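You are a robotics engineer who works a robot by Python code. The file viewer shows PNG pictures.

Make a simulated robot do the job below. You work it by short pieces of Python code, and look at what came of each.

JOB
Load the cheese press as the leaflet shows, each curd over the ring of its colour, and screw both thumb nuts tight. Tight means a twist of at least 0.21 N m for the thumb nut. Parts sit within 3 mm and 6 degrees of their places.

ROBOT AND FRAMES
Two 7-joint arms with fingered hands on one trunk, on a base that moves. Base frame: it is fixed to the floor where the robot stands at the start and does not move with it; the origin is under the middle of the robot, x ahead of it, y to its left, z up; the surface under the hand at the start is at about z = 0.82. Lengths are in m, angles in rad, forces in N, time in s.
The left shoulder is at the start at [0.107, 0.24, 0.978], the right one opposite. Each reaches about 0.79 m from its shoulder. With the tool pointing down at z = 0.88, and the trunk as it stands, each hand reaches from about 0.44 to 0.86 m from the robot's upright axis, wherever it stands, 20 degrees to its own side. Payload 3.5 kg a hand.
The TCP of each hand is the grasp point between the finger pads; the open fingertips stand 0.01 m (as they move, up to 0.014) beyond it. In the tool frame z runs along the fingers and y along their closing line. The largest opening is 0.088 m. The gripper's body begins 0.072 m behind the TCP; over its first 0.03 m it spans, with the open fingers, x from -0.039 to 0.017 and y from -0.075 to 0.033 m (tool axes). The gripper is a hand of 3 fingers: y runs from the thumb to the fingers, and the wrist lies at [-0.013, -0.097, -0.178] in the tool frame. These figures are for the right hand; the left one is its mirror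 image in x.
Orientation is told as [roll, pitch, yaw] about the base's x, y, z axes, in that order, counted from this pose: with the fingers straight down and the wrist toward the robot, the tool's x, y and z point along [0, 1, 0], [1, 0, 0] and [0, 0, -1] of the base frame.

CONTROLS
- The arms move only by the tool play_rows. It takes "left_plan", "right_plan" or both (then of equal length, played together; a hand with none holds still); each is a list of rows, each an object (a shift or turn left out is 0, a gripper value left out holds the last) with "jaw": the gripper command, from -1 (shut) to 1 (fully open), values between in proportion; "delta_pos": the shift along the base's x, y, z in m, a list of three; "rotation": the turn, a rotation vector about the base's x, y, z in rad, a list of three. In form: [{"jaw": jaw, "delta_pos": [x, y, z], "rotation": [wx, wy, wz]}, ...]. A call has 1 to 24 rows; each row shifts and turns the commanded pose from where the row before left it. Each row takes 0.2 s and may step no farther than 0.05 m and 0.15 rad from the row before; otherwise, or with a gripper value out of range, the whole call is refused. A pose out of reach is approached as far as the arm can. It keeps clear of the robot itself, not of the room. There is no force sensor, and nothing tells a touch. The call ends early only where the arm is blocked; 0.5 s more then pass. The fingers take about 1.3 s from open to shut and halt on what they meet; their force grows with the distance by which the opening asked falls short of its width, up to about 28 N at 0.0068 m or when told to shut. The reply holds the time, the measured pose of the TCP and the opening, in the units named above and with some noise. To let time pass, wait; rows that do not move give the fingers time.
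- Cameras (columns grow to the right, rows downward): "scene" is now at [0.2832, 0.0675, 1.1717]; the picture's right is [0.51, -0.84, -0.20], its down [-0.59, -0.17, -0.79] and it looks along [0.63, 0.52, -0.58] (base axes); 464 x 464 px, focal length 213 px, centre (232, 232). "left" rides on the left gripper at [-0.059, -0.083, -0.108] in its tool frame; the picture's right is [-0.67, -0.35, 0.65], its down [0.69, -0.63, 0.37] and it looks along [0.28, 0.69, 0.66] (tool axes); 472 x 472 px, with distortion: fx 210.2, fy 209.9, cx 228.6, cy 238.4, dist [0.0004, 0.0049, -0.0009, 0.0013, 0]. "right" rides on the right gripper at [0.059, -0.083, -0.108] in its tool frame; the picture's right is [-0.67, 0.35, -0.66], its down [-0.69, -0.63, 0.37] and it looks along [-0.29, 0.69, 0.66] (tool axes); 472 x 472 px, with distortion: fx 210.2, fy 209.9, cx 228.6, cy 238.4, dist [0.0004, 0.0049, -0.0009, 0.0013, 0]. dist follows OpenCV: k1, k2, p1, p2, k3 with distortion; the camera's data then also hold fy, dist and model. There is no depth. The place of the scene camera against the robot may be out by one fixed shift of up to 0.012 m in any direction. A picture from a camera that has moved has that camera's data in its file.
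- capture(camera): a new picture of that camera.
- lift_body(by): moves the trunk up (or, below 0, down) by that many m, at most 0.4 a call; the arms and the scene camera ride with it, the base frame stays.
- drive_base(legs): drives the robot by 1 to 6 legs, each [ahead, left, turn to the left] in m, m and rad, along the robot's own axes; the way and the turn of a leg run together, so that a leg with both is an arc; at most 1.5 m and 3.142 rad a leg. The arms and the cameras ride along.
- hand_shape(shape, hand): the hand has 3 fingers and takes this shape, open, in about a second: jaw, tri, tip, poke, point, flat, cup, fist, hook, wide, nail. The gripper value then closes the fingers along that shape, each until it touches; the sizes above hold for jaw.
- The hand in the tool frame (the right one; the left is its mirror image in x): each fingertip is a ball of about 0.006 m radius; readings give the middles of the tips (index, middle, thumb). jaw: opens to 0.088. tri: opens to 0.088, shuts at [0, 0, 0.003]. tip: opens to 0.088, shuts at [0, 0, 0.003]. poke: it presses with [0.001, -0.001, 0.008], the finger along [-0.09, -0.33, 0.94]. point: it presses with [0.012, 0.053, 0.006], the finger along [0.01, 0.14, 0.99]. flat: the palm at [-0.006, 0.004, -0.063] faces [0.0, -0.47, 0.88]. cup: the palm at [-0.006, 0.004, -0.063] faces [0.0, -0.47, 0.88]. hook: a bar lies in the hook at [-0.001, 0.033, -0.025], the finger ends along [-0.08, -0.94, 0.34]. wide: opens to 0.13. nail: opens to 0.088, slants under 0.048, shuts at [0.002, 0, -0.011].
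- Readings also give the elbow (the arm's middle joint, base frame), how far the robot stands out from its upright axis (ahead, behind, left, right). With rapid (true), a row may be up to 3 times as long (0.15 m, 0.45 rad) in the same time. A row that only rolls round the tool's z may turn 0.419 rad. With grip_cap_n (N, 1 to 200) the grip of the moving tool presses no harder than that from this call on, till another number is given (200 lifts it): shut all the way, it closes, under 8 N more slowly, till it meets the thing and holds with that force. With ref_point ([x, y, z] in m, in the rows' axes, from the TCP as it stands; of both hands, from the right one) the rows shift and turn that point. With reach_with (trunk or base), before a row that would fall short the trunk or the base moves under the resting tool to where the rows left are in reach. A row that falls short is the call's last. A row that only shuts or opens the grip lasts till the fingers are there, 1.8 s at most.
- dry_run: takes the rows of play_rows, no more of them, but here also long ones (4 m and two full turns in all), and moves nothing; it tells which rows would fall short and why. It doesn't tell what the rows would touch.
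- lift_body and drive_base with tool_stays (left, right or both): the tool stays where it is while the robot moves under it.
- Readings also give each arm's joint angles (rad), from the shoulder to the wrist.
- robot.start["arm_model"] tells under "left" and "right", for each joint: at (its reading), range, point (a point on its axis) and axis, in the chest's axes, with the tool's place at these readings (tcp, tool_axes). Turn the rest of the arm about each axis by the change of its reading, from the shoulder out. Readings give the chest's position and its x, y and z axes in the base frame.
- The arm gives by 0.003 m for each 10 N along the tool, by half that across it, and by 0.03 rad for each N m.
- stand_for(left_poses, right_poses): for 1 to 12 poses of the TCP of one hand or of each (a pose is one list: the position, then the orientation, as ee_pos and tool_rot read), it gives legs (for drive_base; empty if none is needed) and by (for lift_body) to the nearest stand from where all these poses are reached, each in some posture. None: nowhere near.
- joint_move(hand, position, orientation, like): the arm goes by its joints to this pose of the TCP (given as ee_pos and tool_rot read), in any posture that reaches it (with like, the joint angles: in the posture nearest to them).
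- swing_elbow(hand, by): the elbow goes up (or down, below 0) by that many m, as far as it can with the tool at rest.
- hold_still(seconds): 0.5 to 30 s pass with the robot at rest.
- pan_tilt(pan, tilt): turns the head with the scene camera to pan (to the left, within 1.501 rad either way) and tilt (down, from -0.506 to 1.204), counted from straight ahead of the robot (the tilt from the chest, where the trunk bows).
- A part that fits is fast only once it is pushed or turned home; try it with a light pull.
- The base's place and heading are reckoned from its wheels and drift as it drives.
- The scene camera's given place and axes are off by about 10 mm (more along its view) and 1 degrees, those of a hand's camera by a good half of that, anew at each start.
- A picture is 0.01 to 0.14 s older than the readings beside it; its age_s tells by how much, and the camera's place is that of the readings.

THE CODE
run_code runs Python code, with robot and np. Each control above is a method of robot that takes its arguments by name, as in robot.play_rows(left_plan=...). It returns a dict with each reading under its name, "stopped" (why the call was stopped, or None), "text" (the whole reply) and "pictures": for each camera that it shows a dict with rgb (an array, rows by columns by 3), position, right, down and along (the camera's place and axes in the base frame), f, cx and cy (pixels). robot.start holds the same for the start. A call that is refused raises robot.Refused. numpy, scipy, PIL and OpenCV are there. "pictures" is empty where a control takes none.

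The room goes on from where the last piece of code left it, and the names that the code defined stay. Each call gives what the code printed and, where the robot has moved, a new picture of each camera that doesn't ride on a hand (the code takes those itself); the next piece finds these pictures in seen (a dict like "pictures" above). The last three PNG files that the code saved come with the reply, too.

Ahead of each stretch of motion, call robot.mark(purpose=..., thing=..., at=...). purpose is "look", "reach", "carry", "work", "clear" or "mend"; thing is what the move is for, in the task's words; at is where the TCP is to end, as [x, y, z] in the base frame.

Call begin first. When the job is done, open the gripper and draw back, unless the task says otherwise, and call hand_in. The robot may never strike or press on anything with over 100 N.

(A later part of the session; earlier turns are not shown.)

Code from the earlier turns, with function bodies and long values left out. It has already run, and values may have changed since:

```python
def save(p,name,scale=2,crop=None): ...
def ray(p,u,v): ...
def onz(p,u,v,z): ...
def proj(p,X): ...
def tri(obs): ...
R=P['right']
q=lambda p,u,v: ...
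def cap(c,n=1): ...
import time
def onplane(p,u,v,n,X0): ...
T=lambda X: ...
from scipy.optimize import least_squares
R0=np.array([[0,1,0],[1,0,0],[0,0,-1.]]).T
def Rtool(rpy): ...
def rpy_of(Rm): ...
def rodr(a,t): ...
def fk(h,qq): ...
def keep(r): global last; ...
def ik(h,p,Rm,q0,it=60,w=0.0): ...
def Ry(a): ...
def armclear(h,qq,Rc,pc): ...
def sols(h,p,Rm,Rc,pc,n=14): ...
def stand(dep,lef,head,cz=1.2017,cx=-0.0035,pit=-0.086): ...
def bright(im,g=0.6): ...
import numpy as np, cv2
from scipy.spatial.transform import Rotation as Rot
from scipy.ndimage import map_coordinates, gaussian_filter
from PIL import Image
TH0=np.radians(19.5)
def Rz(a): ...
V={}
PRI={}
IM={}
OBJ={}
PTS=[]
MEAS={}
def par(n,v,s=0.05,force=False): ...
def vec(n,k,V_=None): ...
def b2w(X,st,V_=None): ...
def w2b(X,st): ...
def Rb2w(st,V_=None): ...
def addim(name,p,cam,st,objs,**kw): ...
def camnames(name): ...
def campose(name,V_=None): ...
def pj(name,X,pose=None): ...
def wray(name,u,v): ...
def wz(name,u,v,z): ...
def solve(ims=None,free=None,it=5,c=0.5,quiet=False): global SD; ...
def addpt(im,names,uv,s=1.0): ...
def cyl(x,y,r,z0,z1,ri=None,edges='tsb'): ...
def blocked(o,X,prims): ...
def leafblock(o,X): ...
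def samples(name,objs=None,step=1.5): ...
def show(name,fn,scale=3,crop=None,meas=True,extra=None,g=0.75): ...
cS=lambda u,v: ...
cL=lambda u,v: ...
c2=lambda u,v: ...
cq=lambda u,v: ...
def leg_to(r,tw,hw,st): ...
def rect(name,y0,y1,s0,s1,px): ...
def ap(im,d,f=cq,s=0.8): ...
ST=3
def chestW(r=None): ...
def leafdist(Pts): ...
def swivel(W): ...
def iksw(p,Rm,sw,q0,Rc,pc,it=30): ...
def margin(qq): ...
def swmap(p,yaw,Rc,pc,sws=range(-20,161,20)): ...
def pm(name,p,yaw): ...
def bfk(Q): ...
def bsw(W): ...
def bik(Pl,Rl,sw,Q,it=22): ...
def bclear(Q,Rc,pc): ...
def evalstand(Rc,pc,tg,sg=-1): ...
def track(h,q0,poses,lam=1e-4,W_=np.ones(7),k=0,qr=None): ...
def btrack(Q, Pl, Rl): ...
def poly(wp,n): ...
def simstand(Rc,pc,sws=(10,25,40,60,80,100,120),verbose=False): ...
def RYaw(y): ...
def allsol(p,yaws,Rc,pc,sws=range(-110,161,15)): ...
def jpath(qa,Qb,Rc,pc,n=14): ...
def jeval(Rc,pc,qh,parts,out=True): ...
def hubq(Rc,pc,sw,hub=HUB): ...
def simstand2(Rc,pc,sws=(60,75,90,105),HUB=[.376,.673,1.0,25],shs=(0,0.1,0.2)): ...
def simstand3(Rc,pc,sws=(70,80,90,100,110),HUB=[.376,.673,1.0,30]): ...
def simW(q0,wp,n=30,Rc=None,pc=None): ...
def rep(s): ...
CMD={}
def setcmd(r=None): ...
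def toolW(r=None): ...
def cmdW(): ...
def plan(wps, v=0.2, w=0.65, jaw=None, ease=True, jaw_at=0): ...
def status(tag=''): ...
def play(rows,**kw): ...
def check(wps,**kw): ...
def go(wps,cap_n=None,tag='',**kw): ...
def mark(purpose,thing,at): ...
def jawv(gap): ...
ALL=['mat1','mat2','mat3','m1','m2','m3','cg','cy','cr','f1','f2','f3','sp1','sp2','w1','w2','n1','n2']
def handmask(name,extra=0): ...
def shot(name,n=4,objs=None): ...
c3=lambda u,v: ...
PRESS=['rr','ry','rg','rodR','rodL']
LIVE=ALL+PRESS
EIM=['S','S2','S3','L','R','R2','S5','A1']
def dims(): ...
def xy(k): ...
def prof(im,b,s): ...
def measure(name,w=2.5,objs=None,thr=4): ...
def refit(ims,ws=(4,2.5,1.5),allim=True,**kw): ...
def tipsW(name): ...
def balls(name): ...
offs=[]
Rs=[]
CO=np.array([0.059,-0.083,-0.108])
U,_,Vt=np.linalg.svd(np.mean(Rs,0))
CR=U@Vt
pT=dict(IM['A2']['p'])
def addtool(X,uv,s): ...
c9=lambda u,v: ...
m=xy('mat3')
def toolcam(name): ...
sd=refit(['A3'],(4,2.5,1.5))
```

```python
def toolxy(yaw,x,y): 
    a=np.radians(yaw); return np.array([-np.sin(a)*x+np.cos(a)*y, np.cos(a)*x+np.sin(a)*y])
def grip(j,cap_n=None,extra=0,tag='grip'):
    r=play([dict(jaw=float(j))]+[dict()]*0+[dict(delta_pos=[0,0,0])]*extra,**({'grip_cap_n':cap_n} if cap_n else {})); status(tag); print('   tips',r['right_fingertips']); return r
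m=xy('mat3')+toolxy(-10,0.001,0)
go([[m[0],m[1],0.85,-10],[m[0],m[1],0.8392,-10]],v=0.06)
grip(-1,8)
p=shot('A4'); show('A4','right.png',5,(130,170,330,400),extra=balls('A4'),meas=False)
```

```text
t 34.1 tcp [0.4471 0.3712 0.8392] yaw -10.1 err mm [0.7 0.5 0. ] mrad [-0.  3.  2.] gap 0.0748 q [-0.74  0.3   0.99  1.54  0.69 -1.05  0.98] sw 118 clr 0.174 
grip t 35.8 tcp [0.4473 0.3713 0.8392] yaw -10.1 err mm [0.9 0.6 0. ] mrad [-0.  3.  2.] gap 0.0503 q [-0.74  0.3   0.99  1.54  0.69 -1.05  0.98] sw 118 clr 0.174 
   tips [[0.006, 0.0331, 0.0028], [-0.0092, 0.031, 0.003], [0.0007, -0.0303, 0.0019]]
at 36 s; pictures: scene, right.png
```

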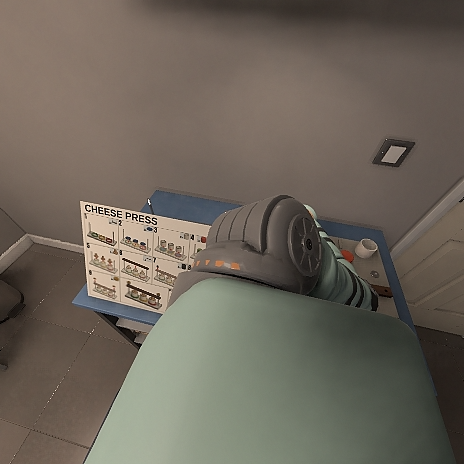

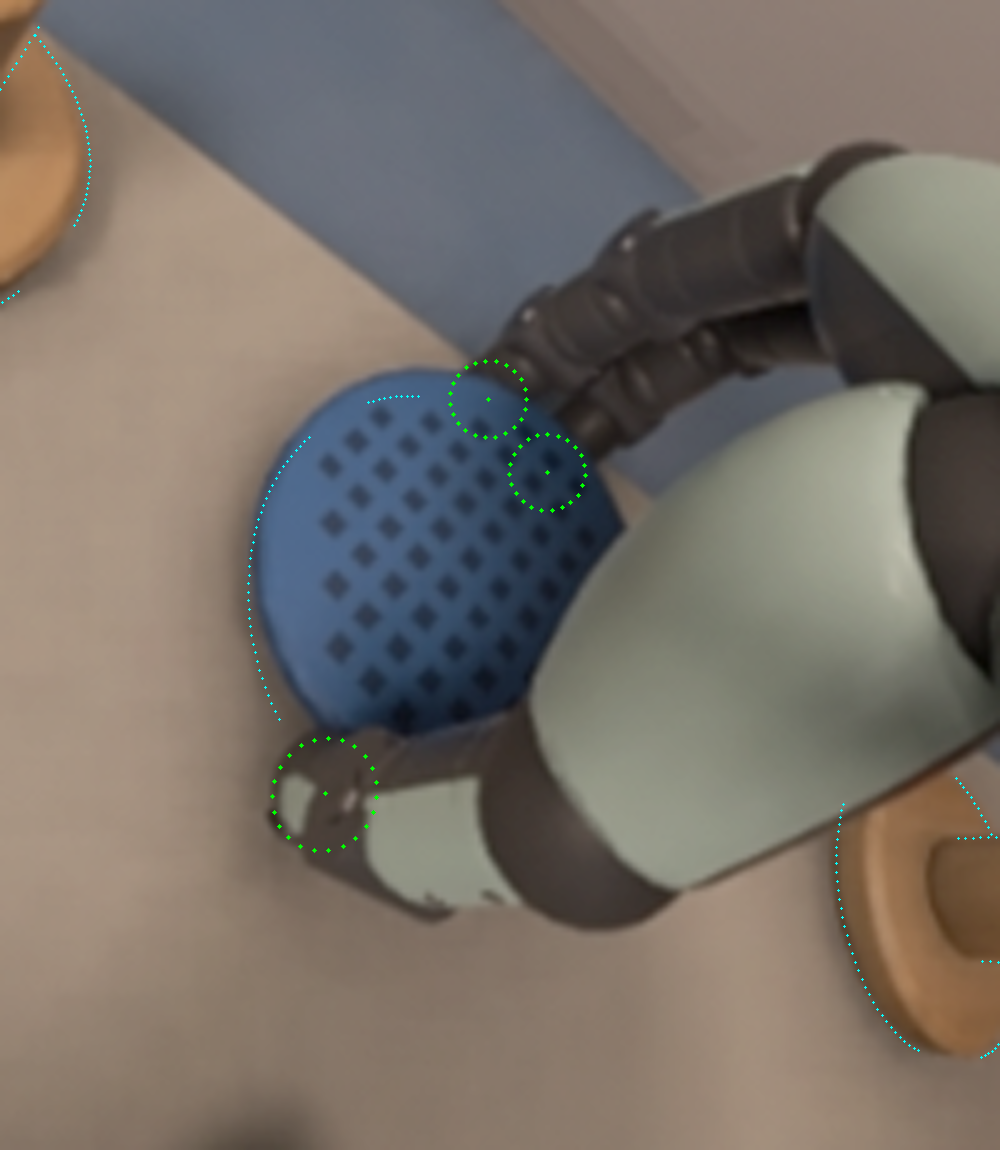

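```python
lib4=r'''
def tp(X):  # tool coordinates -> pixels
    return pj('TOOL',b2w(np.atleast_2d(X),0))
def camT():
    o,Rm=campose('TOOL'); return w2b(o,0)
def heldsamples(x,prims,step=1.5):
    # x: centre (tool) and tilt about tool x,y ; prims: (r,h_top,h_bot,edges,ri) heights measured upward from the centre
    Rm=Rot.from_rotvec([x[3],x[4],0]).as_matrix()@np.diag([1,-1,-1.]); o=Rm.T@(camT()-x[:3]); a0=np.arctan2(o[1],o[0]); hd=np.hypot(o[0],o[1]); Ps=[];Ts=[];Ks=[]
    for r,h1,h0,e,ri in prims:
        al=np.arccos(r/hd)
        def circ(k,r_,h,a,b):
            n=max(8,int((b-a)*r_*210/np.linalg.norm(o)/step)); an=a+(np.arange(n)+.5)/n*(b-a); Ps.append(np.c_[r_*np.cos(an),r_*np.sin(an),0*an+h]); Ts.append(np.c_[-np.sin(an),np.cos(an),0*an]); Ks.extend([k]*n)
        if 't' in e: circ('t',r,h1,a0+al+.1,a0+2*np.pi-al-.1)
        if 'f' in e: circ('f',r,h1,a0-al+.2,a0+al-.2)
        if 'b' in e: circ('b',r,h0,a0-al+.1,a0+al-.1)
        if 'i' in e: circ('i',ri,h1,0,2*np.pi)
        if 's' in e:
            for an in [a0-al,a0+al]:
                n=max(3,int((h1-h0)*700*0.7)); t=np.linspace(0.15,0.85,n); Ps.append(np.c_[r*np.cos(an)+0*t,r*np.sin(an)+0*t,h0+(h1-h0)*t]); Ts.append(np.tile([0,0,1.],(n,1))); Ks.extend(['s']*n)
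    return np.vstack(Ps),np.vstack(Ts),np.array(Ks)
def heldX(x,Pl): return x[:3]+Pl@(Rot.from_rotvec([x[3],x[4],0]).as_matrix()@np.diag([1,-1,-1.])).T
def edges_at(rgb,u,nn,w,col=False,thr=4):
    im=gaussian_filter(rgb.astype(float),(0.5,0.5,0)); s=np.arange(-w-1,w+1.01,0.25); ss=s[2:-2]
    pr=prof(im,dict(u=u,n=nn),s); d=pr[:,4:]-pr[:,:-4]; g=np.linalg.norm(d,axis=2)
    if col:
        mid=0.5*(pr[:,4:]+pr[:,:-4]); mid/=np.linalg.norm(mid,axis=2,keepdims=True)+1e-6; ch=np.linalg.norm(d-(d*mid).sum(2,keepdims=True)*mid,axis=2); g=np.sqrt((0.35*g)**2+(1.6*ch)**2)
    g=gaussian_filter(g,(0,1.0),mode='nearest'); pk=np.zeros_like(g); pk[:,1:-1]=(g[:,1:-1]>=g[:,:-2])&(g[:,1:-1]>g[:,2:])
    sc=g*pk*np.exp(-0.5*(ss/(0.8*w))**2); j=np.clip(sc.argmax(1),1,len(ss)-2); a=np.arange(len(j)); y0,y1,y2=g[a,j-1],g[a,j],g[a,j+1]
    off=ss[j]+0.25*np.clip(0.5*(y0-y2)/(y0-2*y1+y2-1e-9),-1,1)
    return u+off[:,None]*nn,(sc.max(1)>0)&(g[a,j]>thr)
def fitheld(name,x0,prims,sig,ws=(7,4,2.5,1.5,1.5),col=False,mask=None,fn='held.png',crop=(130,170,330,400),scale=5,keep_=None):
    rgb=IM[name]['p']['rgb']; x=np.array(x0,float); x0=x.copy(); mask=IM[name]['mask'] if mask is None else mask
    for w in ws:
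        Pl,Tl,K=heldsamples(x,prims); u=tp(heldX(x,Pl)); du=tp(heldX(x,Pl+1e-4*Tl))-u; nn=np.c_[du[:,1],-du[:,0]]; nn/=np.linalg.norm(nn,axis=1)[:,None]
        m,ok=edges_at(rgb,u,nn,w,col); ui=np.clip(u.round().astype(int),0,471); ok&=~mask[ui[:,1],ui[:,0]]
        if keep_ is not None: ok&=keep_(u,K)
        c=max(0.35,w/4); sg=0.15*np.sqrt(ok.sum()/3)
        def f(x):
            r=((tp(heldX(x,Pl[ok]))-m[ok])*nn[ok]).sum(1); return np.r_[np.sign(r)*c*np.sqrt(np.log1p((r/c)**2))/sg,(x-x0)/sig]
        s=least_squares(f,x,x_scale=[.001]*3+[.02]*2); x=s.x
    r=((tp(heldX(x,Pl[ok]))-m[ok])*nn[ok]).sum(1); sd=np.sqrt(np.diag(np.linalg.inv(s.jac.T@s.jac)))
    print('held mm',(x[:3]*1000).round(2),'tilt deg',np.degrees(x[3:]).round(1),'sd',(sd[:3]*1000).round(2),np.degrees(sd[3:]).round(1),'n',ok.sum(),'res',np.median(np.abs(r)).round(2))
    if fn:
        im=cv2.resize(bright(rgb[crop[1]:crop[3],crop[0]:crop[2]],0.7),None,fx=scale,fy=scale,interpolation=cv2.INTER_CUBIC); f_=lambda u: tuple(int(a) for a in np.round((np.array(u)-crop[:2]+.5)*scale-.5))
        for a in tp(heldX(x,Pl)): cv2.circle(im,f_(a),1,(0,255,255),-1)
        for a in m[ok]: cv2.circle(im,f_(a),1,(255,0,255),-1)
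        Image.fromarray(im).save(fn)
    return x
'''
open('lib4.py','w').write(lib4); exec(lib4)
IM['A4']['objs']=[k for k in LIVE if k!='mat3']; EIM.append('A4')
sd=refit(['A4'],(4,2.5,1.5)); dims(); print(vec('right_m',6),vec('iA4_',6)*1000,xy('mat3'),toolcam('A4')[0])
MATP=[(V['mat_r'],0.0012,-0.0012,'tb',None)]
mk=np.zeros((472,472),bool); mk[310:]=True; mk[:,255:]=True; mk[275:,230:]=True
x=fitheld('A4',[0,0,-0.002,-0.08,0],MATP,np.array([.005,.005,.005,.2,.2]),col=True,mask=mk)
```

```text
{'S': (881, 0.13), 'S2': (438, 0.14), 'S3': (575, 0.16), 'L': (813, 0.15), 'R': (688, 0.17), 'R2': (311, 0.21), 'S5': (241, 0.15), 'R3': (2, 2.85), 'A1': (607, 0.19), 'A2': (507, 0.18), 'TOOL': (12, 0.46), 'A3': (600, 0.13), 'A4': (490, 0.15)}
{'zb': 0.8256, 'zt': 0.8186, 'mat_z1': 0.8399, 'mould_z1': 0.8769, 'curd_z1': 0.8664, 'fol_z1': 0.8681, 'sp_z1': 0.8485, 'wa_z1': 0.8308, 'nut_z1': 0.8425, 'bar_z1': 0.8411, 'ring_z1': 0.8467, 'rod_z1': 0.9732, 'mat_r': 0.0287, 'mat_z0': 0.8375, 'mould_r': 0.0289, 'mould_ri': 0.0251, 'curd_r': 0.0242, 'fol_r': 0.0098, 'fd_r': 0.0242, 'fd_z1': 0.8371, 'fd_z0': 0.8301, 'sp_r': 0.0099, 'sp_ri': 0.004, 'wa_r': 0.0144, 'wa_z0': 0.829, 'nut_r': 0.0138, 'nut_z0': 0.8339, 'nut_ri': 0.0035, 'hole_r': 0.0045, 'bar_z0': 0.828, 'ring_r': 0.0366, 'ring_ri': 0.0294, 'base_z': 0.8375, 'rod_r': 0.0038, 'curd_z0': 0.8314, 'sp_z0': 0.8294}
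[ 0.0067 -0.0044  0.0051 -0.006  -0.0151 -0.0005] [ 0.1926  0.4092  0.2288 -0.2466  0.5243 -0.7429] [0.446  0.3694] [0.4481 0.3714 0.8399]
held mm [-1.87  4.02  1.07] tilt deg [-6.1 -9.6] sd [0.63 1.6  2.29] [1.9 1.3] n 90 res 0.14
at 36 s; pictures: held.png
```

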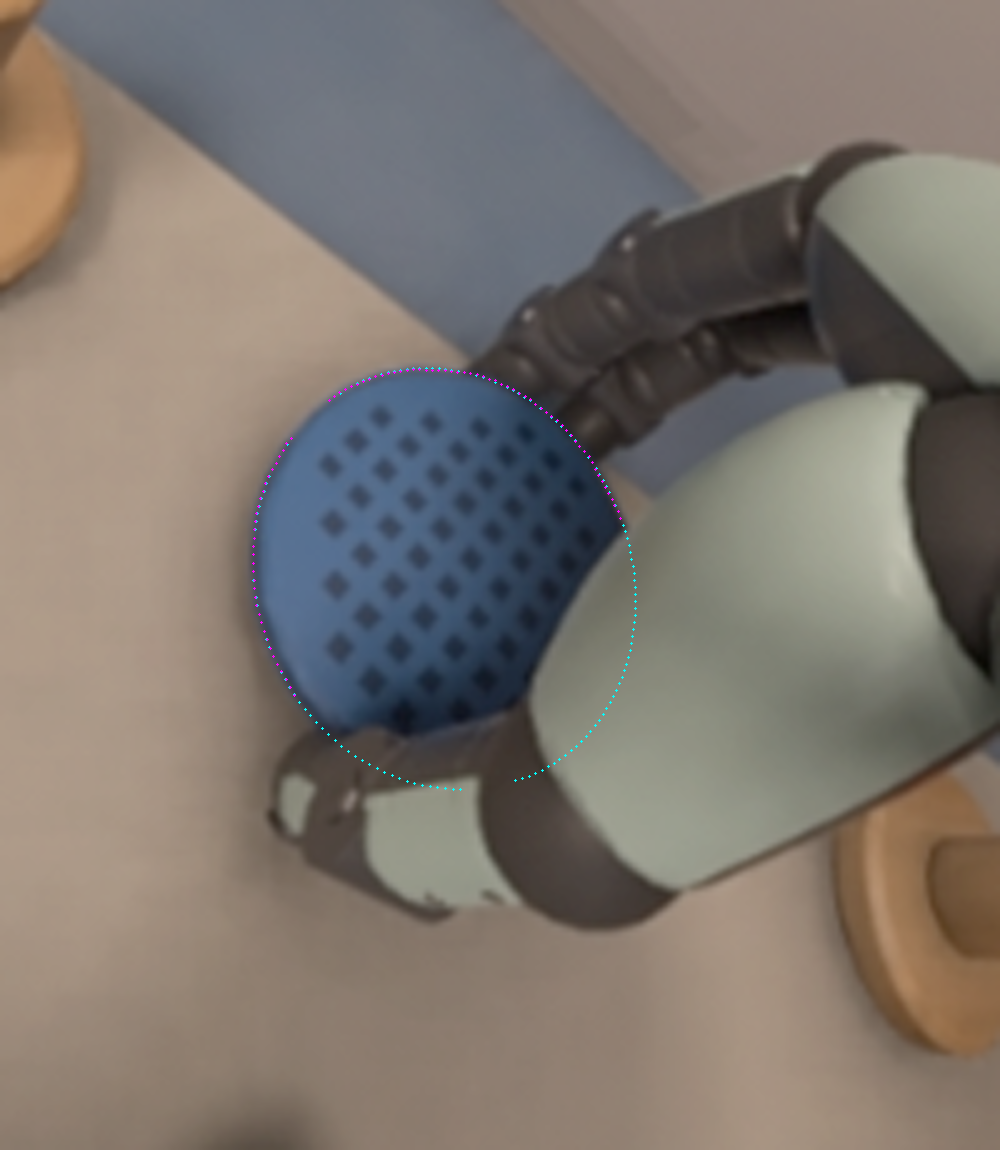

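```python
from scipy.ndimage import maximum_filter, binary_erosion, binary_fill_holes, label
def dots(name,sig=1.3,thr=1.2,near=None):
    im=IM[name]['p']['rgb'].astype(float); blue=(im[...,2]>im[...,0]*1.35)&(im[...,2]>im[...,1]*1.1)
    g=np.log(im[...,2]+8)*100; d=gaussian_filter(g,sig*1.8)-gaussian_filter(g,sig)
    pk=(d==maximum_filter(d,3))&(d>thr)&binary_erosion(blue,iterations=2); out=[]
    for v,u in zip(*np.nonzero(pk)):
        if not(1<u<470 and 1<v<470): continue
        H=np.array([[d[v,u+1]-2*d[v,u]+d[v,u-1],(d[v+1,u+1]+d[v-1,u-1]-d[v+1,u-1]-d[v-1,u+1])/4],[0,d[v+1,u]-2*d[v,u]+d[v-1,u]]]); H[1,0]=H[0,1]
        ev=np.linalg.eigvalsh(H)
        if ev[1]>0.25*ev[0]: continue
        out.append([u,v]-np.linalg.solve(H,[(d[v,u+1]-d[v,u-1])/2,(d[v+1,u]-d[v-1,u])/2]))
    out=np.array(out)
    if near is not None: out=out[np.linalg.norm(out-near[0],axis=1)<near[1]]
    return out
D3=dots('A3',1.1,near=((188,297),45)); X=np.array([wz('A3',u,v,V['mat_z1']+0.0005) for u,v in D3])[:,:2]-xy('mat3')
dd=np.linalg.norm(X[:,None]-X[None],axis=2); dd[dd==0]=1; print(len(X),np.median(dd.min(1)))
dv=X[dd.argmin(1)]-X; ang=np.angle(np.exp(4j*np.arctan2(dv[:,1],dv[:,0])).mean())/4; G=X@Rz(ang)[:2,:2]; pit=np.median(dd.min(1))
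for i in range(3):
    ij=np.round(G/pit); s=least_squares(lambda p:((X@Rz(p[0])[:2,:2]-p[2:])-ij*p[1]).ravel(),[ang,pit,0,0],loss='soft_l1',f_scale=2e-4); ang,pit=s.x[:2]; G=X@Rz(ang)[:2,:2]-s.x[2:]
print(s.x,np.abs(s.fun).mean(),np.linalg.norm(G,axis=1).max()); print((G/pit).round(1).T)
```

```text
57 0.005483356186849705
[-0.3565  0.0055  0.0005 -0.0001] 3.762026882655271e-05 0.02292323675908665
[[ 1.  2.  3.  4. -0.  1.  2.  3.  4. -1. -0.  1.  2.  3.  4. -1. -0.  1.  2.  3. -2. -1. -0.  1.  2.  3. -2. -1. -0.  1.  2. -3. -2. -1. -0.  1.
   2. -3. -2. -1. -0.  1.  1. -4. -3. -2. -1.  0. -1. -0. -4. -3. -2. -2. -1. -4. -3.]
 [ 4.  3.  2.  1.  4.  3.  2.  1.  0.  4.  3.  2.  1.  0. -1.  3.  2.  1.  0. -1.  3.  2.  1. -0. -1. -2.  2.  1. -0. -1. -2.  2.  1. -0. -1. -2.
  -3.  1. -0. -1. -2. -3. -4.  1. -0. -1. -2. -3. -3. -4. -0. -1. -2. -3. -4. -1. -2.]]
at 36 s; pictures: none, as the robot has not moved
```

```python
PIT=s.x[1]; print(PIT)
GRID=np.array([[i,j,0] for i in range(-4,5) for j in range(-4,5) if i*i+j*j<=17],float)*PIT
def fitmat(name,x0,near=None,fn='held.png',sig=1.3):
    D=dots(name,sig,near=near); best=None
    def X_(p): return p[:3]+(GRID@Rz(p[5]).T+[0,0,0.0017])@(Rot.from_rotvec([p[3],p[4],0]).as_matrix()@np.diag([1,-1,-1.])).T
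    for a in np.arange(0,np.pi/2,0.1):
      for dx,dy in [(0,0),(.003,0),(-.003,0),(0,.003),(0,-.003)]:
        p=np.r_[x0,a]+[dx,dy,0,0,0,0]
        for it in range(3):
            j=np.linalg.norm(tp(X_(p))[None]-D[:,None],axis=2).argmin(1)
            s=least_squares(lambda p:np.r_[(tp(X_(p)[j])-D).ravel(),(p[:5]-x0)/[.01,.01,.01,.4,.4]*0.1],p,loss='soft_l1',f_scale=0.3,x_scale=[.001]*3+[.02]*3,max_nfev=8); p=s.x
        if best is None or s.cost<best[0]: best=(s.cost,p,np.abs(s.fun[:-5]).mean())
    p=best[1]; print('mat mm',(p[:3]*1000).round(2),'tilt deg',np.degrees(p[3:5]).round(1),'n',len(D),'res',best[2].round(2))
    if fn:
        crop=(130,170,330,400);scale=5; rgb=IM[name]['p']['rgb']; im=cv2.resize(bright(rgb[crop[1]:crop[3],crop[0]:crop[2]],0.7),None,fx=scale,fy=scale,interpolation=cv2.INTER_CUBIC); f_=lambda u: tuple(int(a) for a in np.round((np.array(u)-crop[:2]+.5)*scale-.5))
        for a in np.vstack([tp(X_(p)),tp(heldX(p[:5],heldsamples(p[:5],MATP)[0]))]): cv2.circle(im,f_(a),1,(0,255,255),-1)
        Image.fromarray(im).save(fn)
    return p[:5]
t0=time.time(); x=fitmat('A4',np.array([-0.002,0.003,-0.001,-0.1,-0.12]),near=((218,285),50)); print(time.time()-t0)
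```

```text
0.00554761319428854
mat mm [-1.29  2.85 -1.61] tilt deg [ -2.7 -10.7] n 49 res 0.08
7.55059814453125
at 36 s; pictures: held.png
```

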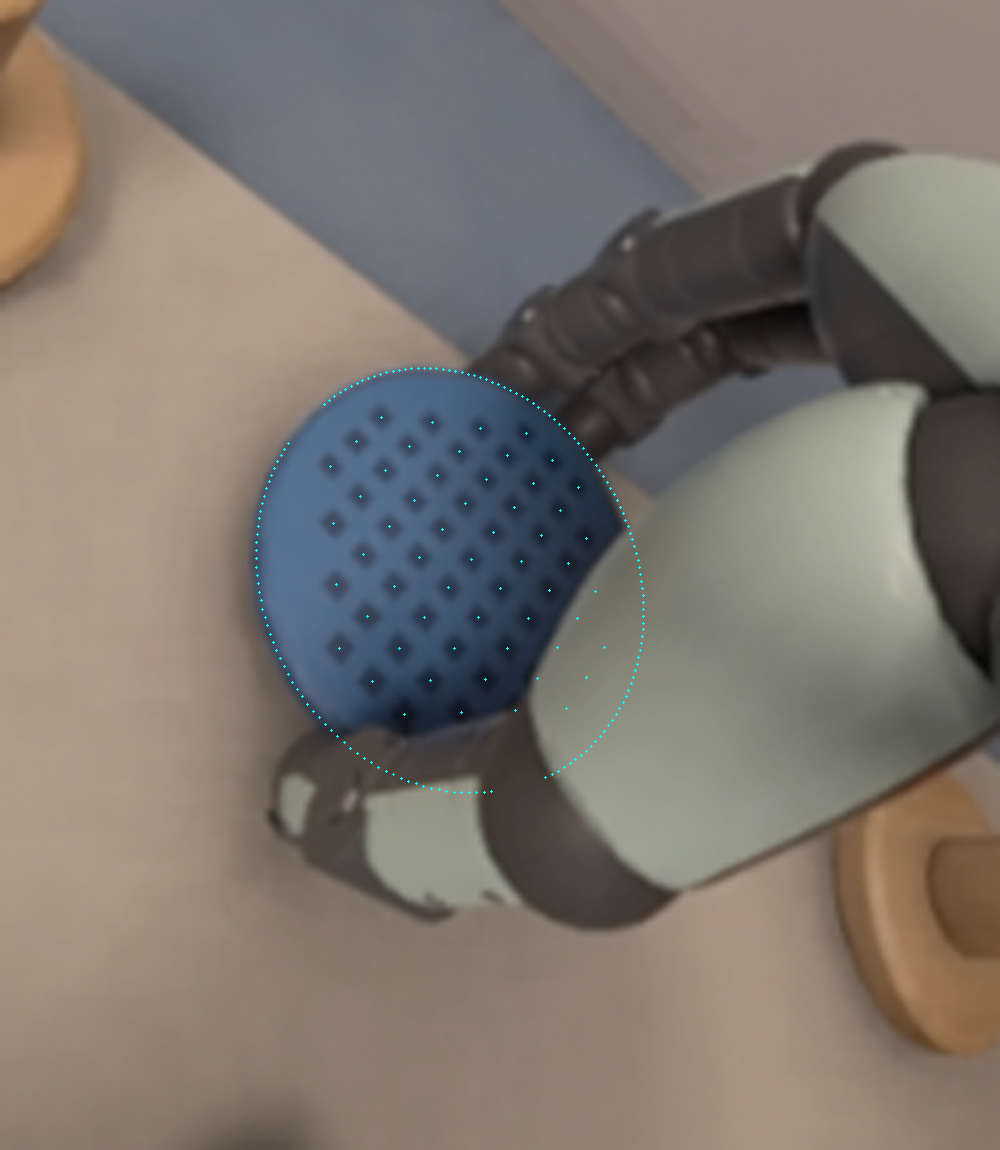

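```python
mark('mend','blue drain mat',[*xy('mat3'),0.842])
grip(jawv(0.067),tag='open')
c=cmdW(); go([[c[0],c[1],0.8417,c[3]]],v=0.05)
p=shot('A5'); x=fitmat('A5',np.array([-0.001,0.001,0.003,0,0]),near=((215,288),50))
pt,Rt=toolcam('A5'); print(pt,pt+Rt@x[:3],toolW()[0])
```

```text
open t 37.2 tcp [0.4466 0.3707 0.8394] yaw -10.1 err mm [0.6 0.6 0.2] mrad [-0.  3.  2.] gap 0.0659 q [-0.74  0.3   0.99  1.54  0.69 -1.05  0.98] sw 118 clr 0.174 
   tips [[0.0048, 0.0391, 0.0032], [-0.0097, 0.039, 0.0036], [-0.0004, -0.0393, 0.0019]]
 t 37.7 tcp [0.4468 0.3704 0.8428] yaw -10.1 err mm [0.7 0.3 1.1] mrad [-0.  3.  2.] gap 0.0663 q [-0.74  0.3   0.99  1.55  0.69 -1.06  0.99] sw 118 clr 0.174 
mat mm [1.76 1.68 2.42] tilt deg [-0.3 -0.4] n 47 res 0.4
[0.4484 0.37   0.8416] [0.4503 0.3715 0.8392] [0.4468 0.3704 0.8428]
at 38 s; pictures: scene, held.png
```

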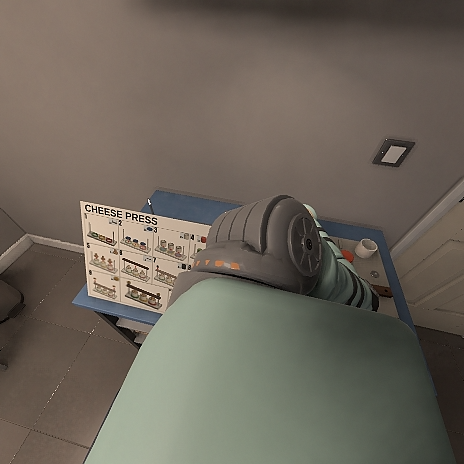

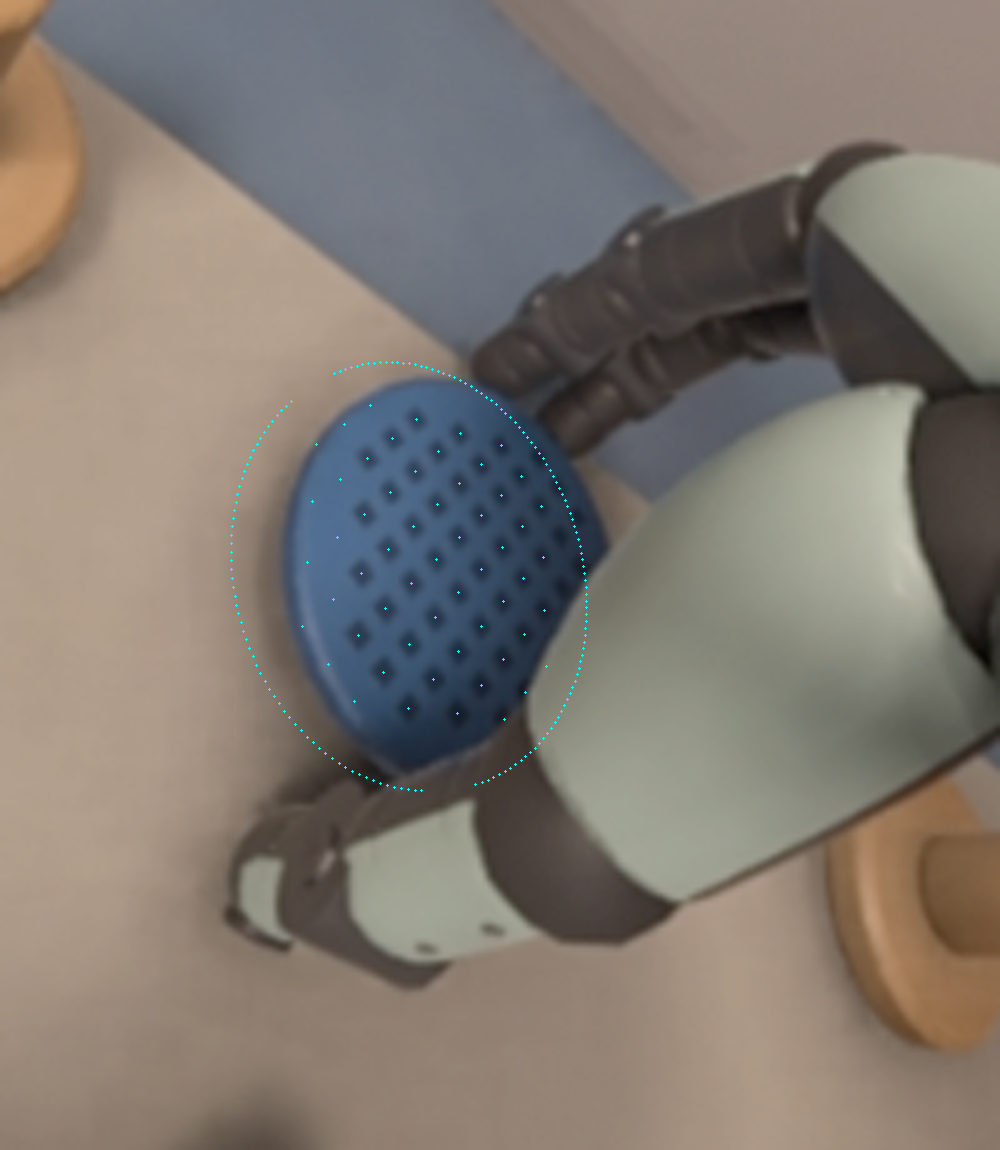

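```python
def fitmat(name,x0,near=None,fn='held.png',sig=1.3):
    D=dots(name,sig,near=near); o=camT(); x0=np.array(x0,float)
    Rr=lambda p:(Rot.from_rotvec([p[3],p[4],0]).as_matrix()@np.diag([1,-1,-1.]))
    X_=lambda p,G: p[:3]+(G@Rz(p[5]).T+[0,0,0.0017])@Rr(p).T
    ds=np.array([wray('TOOL',u,v)[1] for u,v in D])@Rz(-TH0); n=Rr(x0)[:,2]; Q=o+ds*(((x0[:3]+0.0017*n-o)@n)/(ds@n))[:,None]; Q=((Q-x0[:3])@Rr(x0))[:,:2]
    dd=np.linalg.norm(Q[:,None]-Q[None],axis=2); dd[dd==0]=1; dv=Q[dd.argmin(1)]-Q; ang=np.angle(np.exp(4j*np.arctan2(dv[:,1],dv[:,0])).mean())/4
    G=Q@Rz(ang)[:2,:2]/PIT; c0=np.linalg.norm(G-G.mean(0),axis=1).argmin(); ij=np.round(G-G[c0]); use=np.linalg.norm(ij,axis=1)<2.5
    p=np.r_[x0[:3]+Rr(x0)@np.r_[Q[c0],0],x0[3:5],ang]; BIG=np.array([[i,j,0] for i in range(-9,10) for j in range(-9,10)],float)
    def fit(p,IJ,Dd): return least_squares(lambda p:np.r_[(tp(X_(p,IJ*PIT))-Dd).ravel(),(p[3:5]-x0[3:5])/0.4*0.1],p,loss='soft_l1',f_scale=0.3,x_scale=[.001]*3+[.02]*3)
    p=fit(p,np.c_[ij,0*ij[:,0]][use],D[use]).x
    for it in range(2):
        e=np.linalg.norm(tp(X_(p,BIG*PIT))[None]-D[:,None],axis=2); IJ=BIG[e.argmin(1)]; use=e.min(1)<(2.5 if it==0 else 1); s=fit(p,IJ[use],D[use]); p=s.x
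    rgb=IM[name]['p']['rgb'].astype(float); blue=(rgb[...,2]>rgb[...,0]*1.3); best=None
    for a in BIG[np.abs(BIG).max(1)<=4]:
        u=np.clip(tp(X_(p,(GRID/PIT+a)*PIT)).round().astype(int),0,471)
        sc=(((IJ[use]-a)**2).sum(1)>17).sum()*2+(blue[u[:,1],u[:,0]]&(np.linalg.norm(u[:,None]-D[None],axis=2).min(1)>2.5)).sum()
        if best is None or sc<best[0]: best=(sc,a)
    p[:3]=X_(p,best[1][None]*PIT)[0]-0.0017*Rr(p)[:,2]
    print('mat mm',(p[:3]*1000).round(2),'tilt deg',np.degrees(p[3:5]).round(1),'n',use.sum(),'res',np.abs(s.fun[:-2]).mean().round(2),'miss',best[0])
    if fn:
        crop=(130,170,330,400);scale=5; rgb=IM[name]['p']['rgb']; im=cv2.resize(bright(rgb[crop[1]:crop[3],crop[0]:crop[2]],0.7),None,fx=scale,fy=scale,interpolation=cv2.INTER_CUBIC); f_=lambda u: tuple(int(a) for a in np.round((np.array(u)-crop[:2]+.5)*scale-.5))
        for a in np.vstack([tp(X_(p,GRID)),tp(heldX(p[:5],heldsamples(p[:5],MATP)[0]))]): cv2.circle(im,f_(a),1,(0,255,255),-1)
        Image.fromarray(im).save(fn)
    return p[:5]
x=fitmat('A5',np.array([-0.001,0.001,0.003,0,0]),near=((215,288),50))
pt,Rt=toolcam('A5'); print(pt,pt+Rt@x[:3])
for n in ['A1','A2','A3','A4','A5']:
    r_=IM[n]['r']; Rt_=Rtool(r_['right_tool_rot']); print(n,Rt_.T@(IM[n]['p']['position']-np.array(r_['right_ee_pos'])),IM[n]['p']['age_s'])
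r=robot.capture(camera='right'); print(r['pictures']['right']['position'],IM['A5']['p']['position'],r['text'])
```

```text
mat mm [-5.09  5.4   2.38] tilt deg [ 0.  -0.2] n 47 res 0.07 miss 3
[0.4484 0.37   0.8416] [0.4528 0.3641 0.8392]
A1 [ 0.0584 -0.0842 -0.1084] 0.038
A2 [ 0.0589 -0.0822 -0.107 ] 0.049
A3 [ 0.0589 -0.0819 -0.1087] 0.027
A4 [ 0.0599 -0.0819 -0.1087] 0.054
A5 [ 0.0592 -0.0814 -0.1066] 0.049
[0.6612 0.5043 0.9496] [0.6612 0.5043 0.9496] taken
at 38 s; pictures: held.png
```

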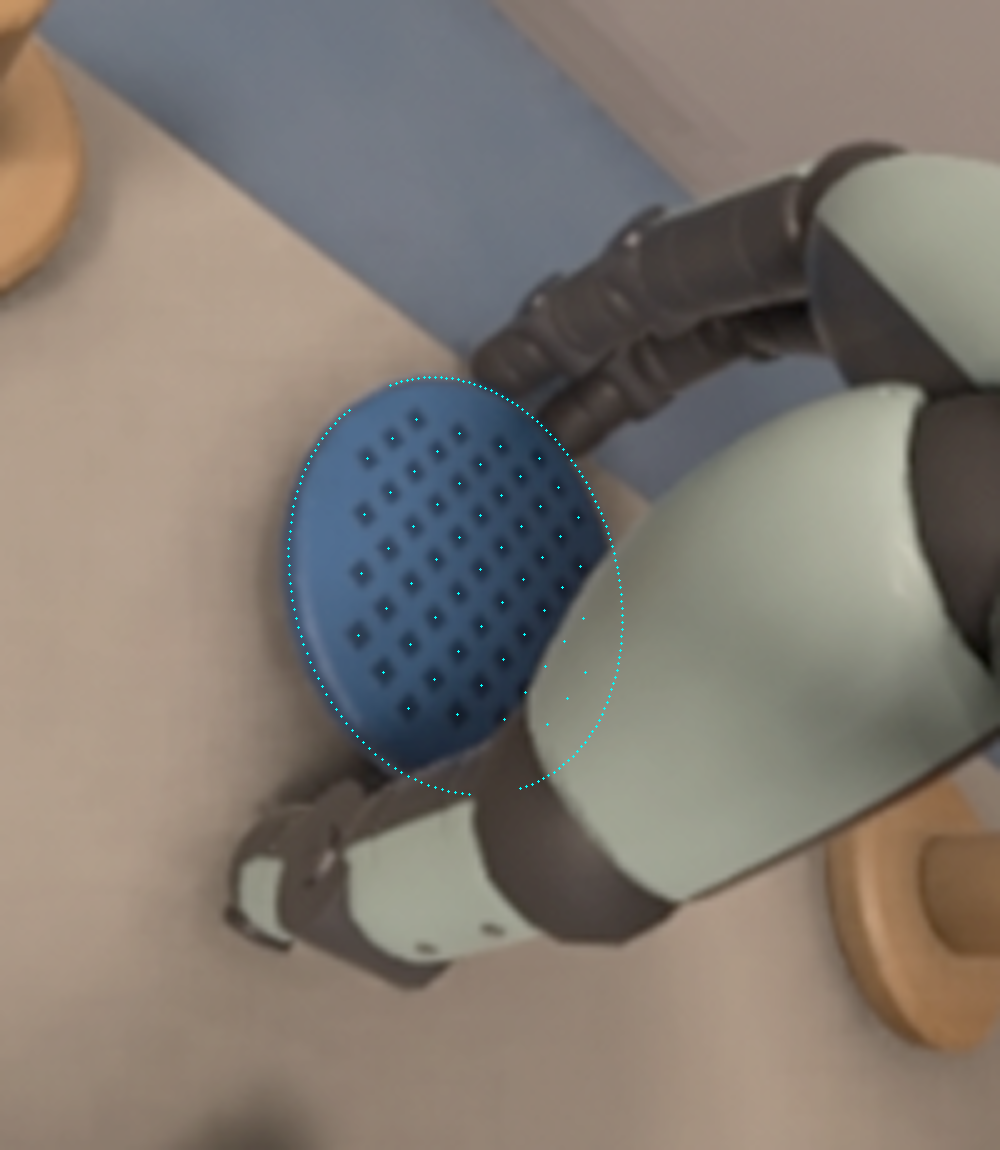

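```python
c=cmdW(); d=toolxy(c[3],-0.0041,0.005)
go([[c[0]+d[0],c[1]+d[1],c[2]+0.0005,c[3]]],v=0.03)
mark('reach','blue drain mat',cmdW())
grip(-1,3)
p=shot('A6'); x=fitmat('A6',np.array([-0.001,0.001,0.003,0,0]),near=((215,288),50))
```

```text
t 38.6 tcp [0.4503 0.3646 0.8424] yaw -10.1 err mm [ 0.1 -0.6  0.2] mrad [-0.  3.  2.] gap 0.0663 q [-0.75  0.31  1.    1.53  0.71 -1.05  0.97] sw 118 clr 0.178 
grip t 39.5 tcp [0.4504 0.3642 0.8426] yaw -10.1 err mm [ 0.2 -1.   0.4] mrad [-0.  3.  2.] gap 0.054 q [-0.75  0.31  1.    1.53  0.71 -1.05  0.97] sw 118 clr 0.178 
   tips [[0.0052, 0.0328, 0.0022], [-0.0089, 0.0323, 0.0031], [0.0, -0.0336, 0.0022]]
mat mm [-0.1   0.21  3.79] tilt deg [-0.2 -0.4] n 52 res 0.06 miss 2
at 40 s; pictures: scene, held.png
```

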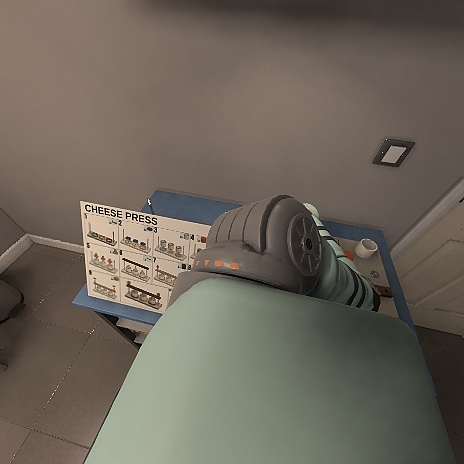

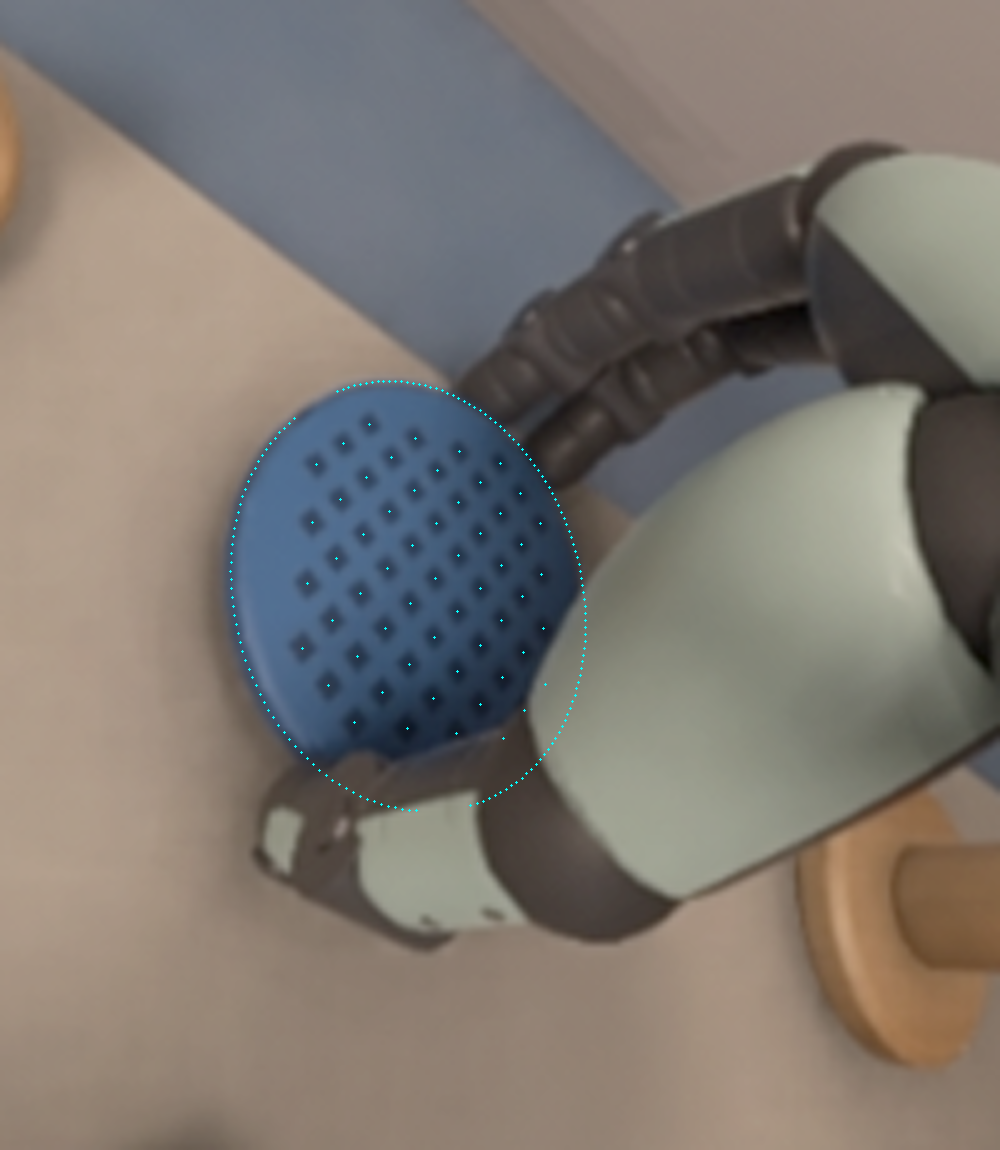

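```python
lib5=r'''
def handpts(gap=0.06,held=0.03,below=0.01):
    g=gap/2+0.006; P_=[[0.005,g,0.003],[-0.009,g,0.003],[0,-g,0.002],[0.008,g+0.012,-0.025],[-0.012,g+0.012,-0.025],[0.005,0.045,-0.06],[-0.015,0.045,-0.06],[0,-g-0.008,-0.03],[0.0,-0.05,-0.06],[-0.01,0,-0.08],[-0.01,-0.05,-0.09],[0.06,-0.085,-0.1]]
    r=[0.007]*3+[0.01]*4+[0.011,0.018,0.03,0.03,0.025]
    if held:
        for a in np.linspace(0,6.28,9)[:-1]: P_.append([held*np.cos(a),held*np.sin(a),below]); r.append(0.0)
        P_.append([0,0,below]); r.append(0.008)
    return np.array(P_),np.array(r)
def roddist(X):
    return np.min([np.hypot(np.linalg.norm(X[...,:2]-xy(k),axis=-1),np.maximum(0,X[...,2]-V['rod_z1']))-0.004 for k in ['rodR','rodL']],0)
def jplan(p,yaw,sw,q0=None,show_=True,**kw):
    Rc,pc=chestW(); q0=np.array(last['right_joint angles'] if q0 is None else q0); Q=q0[None].copy()
    t,Rr,pts,_=bfk(Q); p0=Rc@t[0]+pc; y0=np.degrees(rpy_of(Rc@Rr[0])[2]); s0=bsw(pts)[0]
    for f in np.linspace(0.2,1,5): Q,ok=bik((((p0+(np.array(p)-p0)*f)-pc)@Rc)[None],Rc.T@RYaw([y0+(yaw-y0)*f]),np.array([s0+(np.radians(sw)-s0)*f]),Q,it=12)
    c,tilt,dev,tp_=jpath(q0,Q,Rc,pc,n=25); Qs=q0+(Q[0]-q0)*np.linspace(0,1,25)[:,None]; t,Rr,_,_=bfk(Qs); off=toolW()[0]-p0
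    HP,hr=handpts(**kw); X=(t@Rc.T+pc+off)[:,None]+np.einsum('nij,kj->nki',Rc@Rr,HP); rd=(roddist(X)-hr).min()
    if show_: print(f'jplan ok {ok[0]} margin {margin(Q[0]):.2f} leaf {c[0]:.3f} rod {rd:.3f} tilt {tilt[0]:.0f} dev {dev[0]:.3f} zmin {tp_[:,0,2].min():.3f} xmax {tp_[:,0,0].max():.3f}',Q[0].round(2))
    return Q[0],dict(ok=ok[0],mg=margin(Q[0]),leaf=c[0],rod=rd,tilt=tilt[0],dev=dev[0])
def jgo(p,yaw,sw,**kw):
    qq,i=jplan(p,yaw,sw,**kw)
    assert i['ok'] and i['leaf']>0.025 and i['rod']>0.012 and i['mg']>0.08 and i['dev']<0.15,i
    pb=w2b(np.array(p,float),ST); Rt=Rb2w(ST).T@Rz(np.radians(yaw))@R0
    keep(robot.joint_move(hand='right',position=[float(a) for a in pb],orientation=[float(a) for a in rpy_of(Rt)],like=[float(a) for a in qq])); CMD['p']=pb; CMD['R']=Rt; status('joint')
'''
open('lib5.py','w').write(lib5); exec(lib5)
LIVE.remove('mat3')
mark('carry','blue drain mat to the yellow ring',[*xy('ry'),0.857])
c=cmdW(); go([[c[0],c[1],0.87,c[3],0.08],[0.44,0.40,0.96,-3,0.2],[0.43,0.43,0.995,3,0.2]])
p=shot('A7'); x=fitmat('A7',x,near=((215,288),50))
for sw in [80,90,100]:
    qq,i=jplan([*xy('ry'),1.0],45,sw); rep(simW(qq,[[*xy('ry'),1.0,45],[*xy('ry'),0.855,45]]))
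```

```text
t 41.4 tcp [0.4325 0.4287 0.997 ] yaw 3.0 err mm [ 2.5 -1.3  2. ] mrad [-1.  1.  0.] gap 0.0529 q [-0.9   0.4   1.14  1.98  1.1  -1.49  1.05] sw 118 clr 0.129 
mat mm [-0.26  0.79  4.8 ] tilt deg [-1.5  0.8] n 54 res 0.06 miss 0
jplan ok True margin 0.34 leaf 0.042 rod 0.034 tilt 5 dev 0.042 zmin 0.996 xmax 0.447 [-0.81  1.41  0.43  1.92  1.09 -1.01  1.38]
err 0.0001 margin 0.34 j1 clear 0.033 (end 0.045) sw 79->86 elbow [0.27 0.43 1.16] [-0.43  1.14 -0.04  1.65  0.71 -0.84  1.32]
jplan ok True margin 0.45 leaf 0.042 rod 0.023 tilt 4 dev 0.033 zmin 0.996 xmax 0.442 [-0.7   1.28  0.45  1.93  1.11 -1.14  1.29]
err 0.0001 margin 0.45 j1 clear 0.033 (end 0.036) sw 89->95 elbow [0.25 0.42 1.14] [-0.42  1.03  0.06  1.65  0.74 -0.91  1.19]
jplan ok True margin 0.54 leaf 0.042 rod 0.013 tilt 4 dev 0.028 zmin 0.993 xmax 0.438 [-0.61  1.15  0.48  1.94  1.13 -1.27  1.21]
err 0.0001 margin 0.54 j1 clear 0.028 (end 0.028) sw 99->104 elbow [0.23 0.41 1.11] [-0.41  0.92  0.16  1.65  0.75 -0.97  1.07]
at 41 s; pictures: scene, held.png
```

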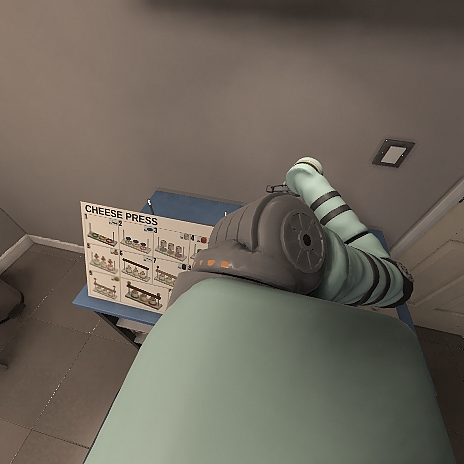

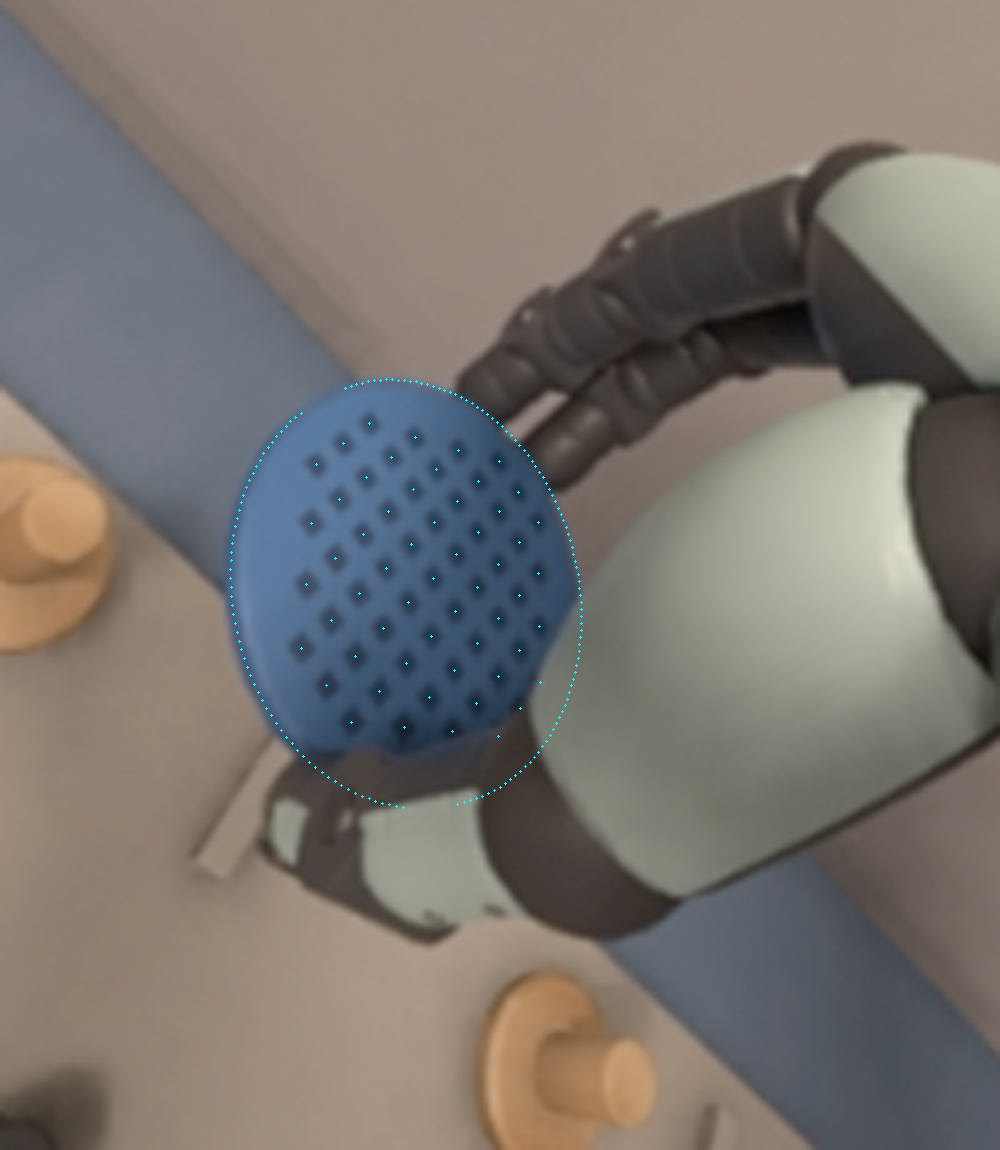

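```python
jgo([*xy('ry'),1.0],45,78)
p=shot('B1'); 
def addheldmask(name,x,prims,grow=4):
    m=np.zeros((472,472),np.uint8)
    for r,h1,h0,e,ri in prims:
        a=np.linspace(0,6.283,40); Pl=np.vstack([np.c_[r*np.cos(a),r*np.sin(a),0*a+h] for h in(h0,h1)])
        cv2.fillConvexPoly(m,cv2.convexHull(tp(heldX(x,Pl)).round().astype(np.int32)),1)
    IM[name]['mask']=IM[name]['mask']|(cv2.dilate(m,np.ones((2*grow+1,2*grow+1),np.uint8))>0)
x=fitmat('B1',x,near=((215,288),50),fn=None); addheldmask('B1',x,MATP)
show('B1','right.png',3,meas=False)
```

```text
jplan ok True margin 0.32 leaf 0.042 rod 0.037 tilt 5 dev 0.045 zmin 0.996 xmax 0.448 [-0.83  1.44  0.43  1.92  1.08 -0.98  1.4 ]
joint t 44.0 tcp [0.3706 0.7558 1.0001] yaw 45.2 err mm [-0.9  0.3  0.1] mrad [ 2. -0. -3.] gap 0.0178 q [-0.85  1.4   0.46  1.93  1.09 -0.99  1.37] sw 78 clr 0.045 
mat mm [1.06 5.44 4.66] tilt deg [-1.5  0.8] n 1 res 0.0 miss 2
at 44 s; pictures: scene, right.png
```

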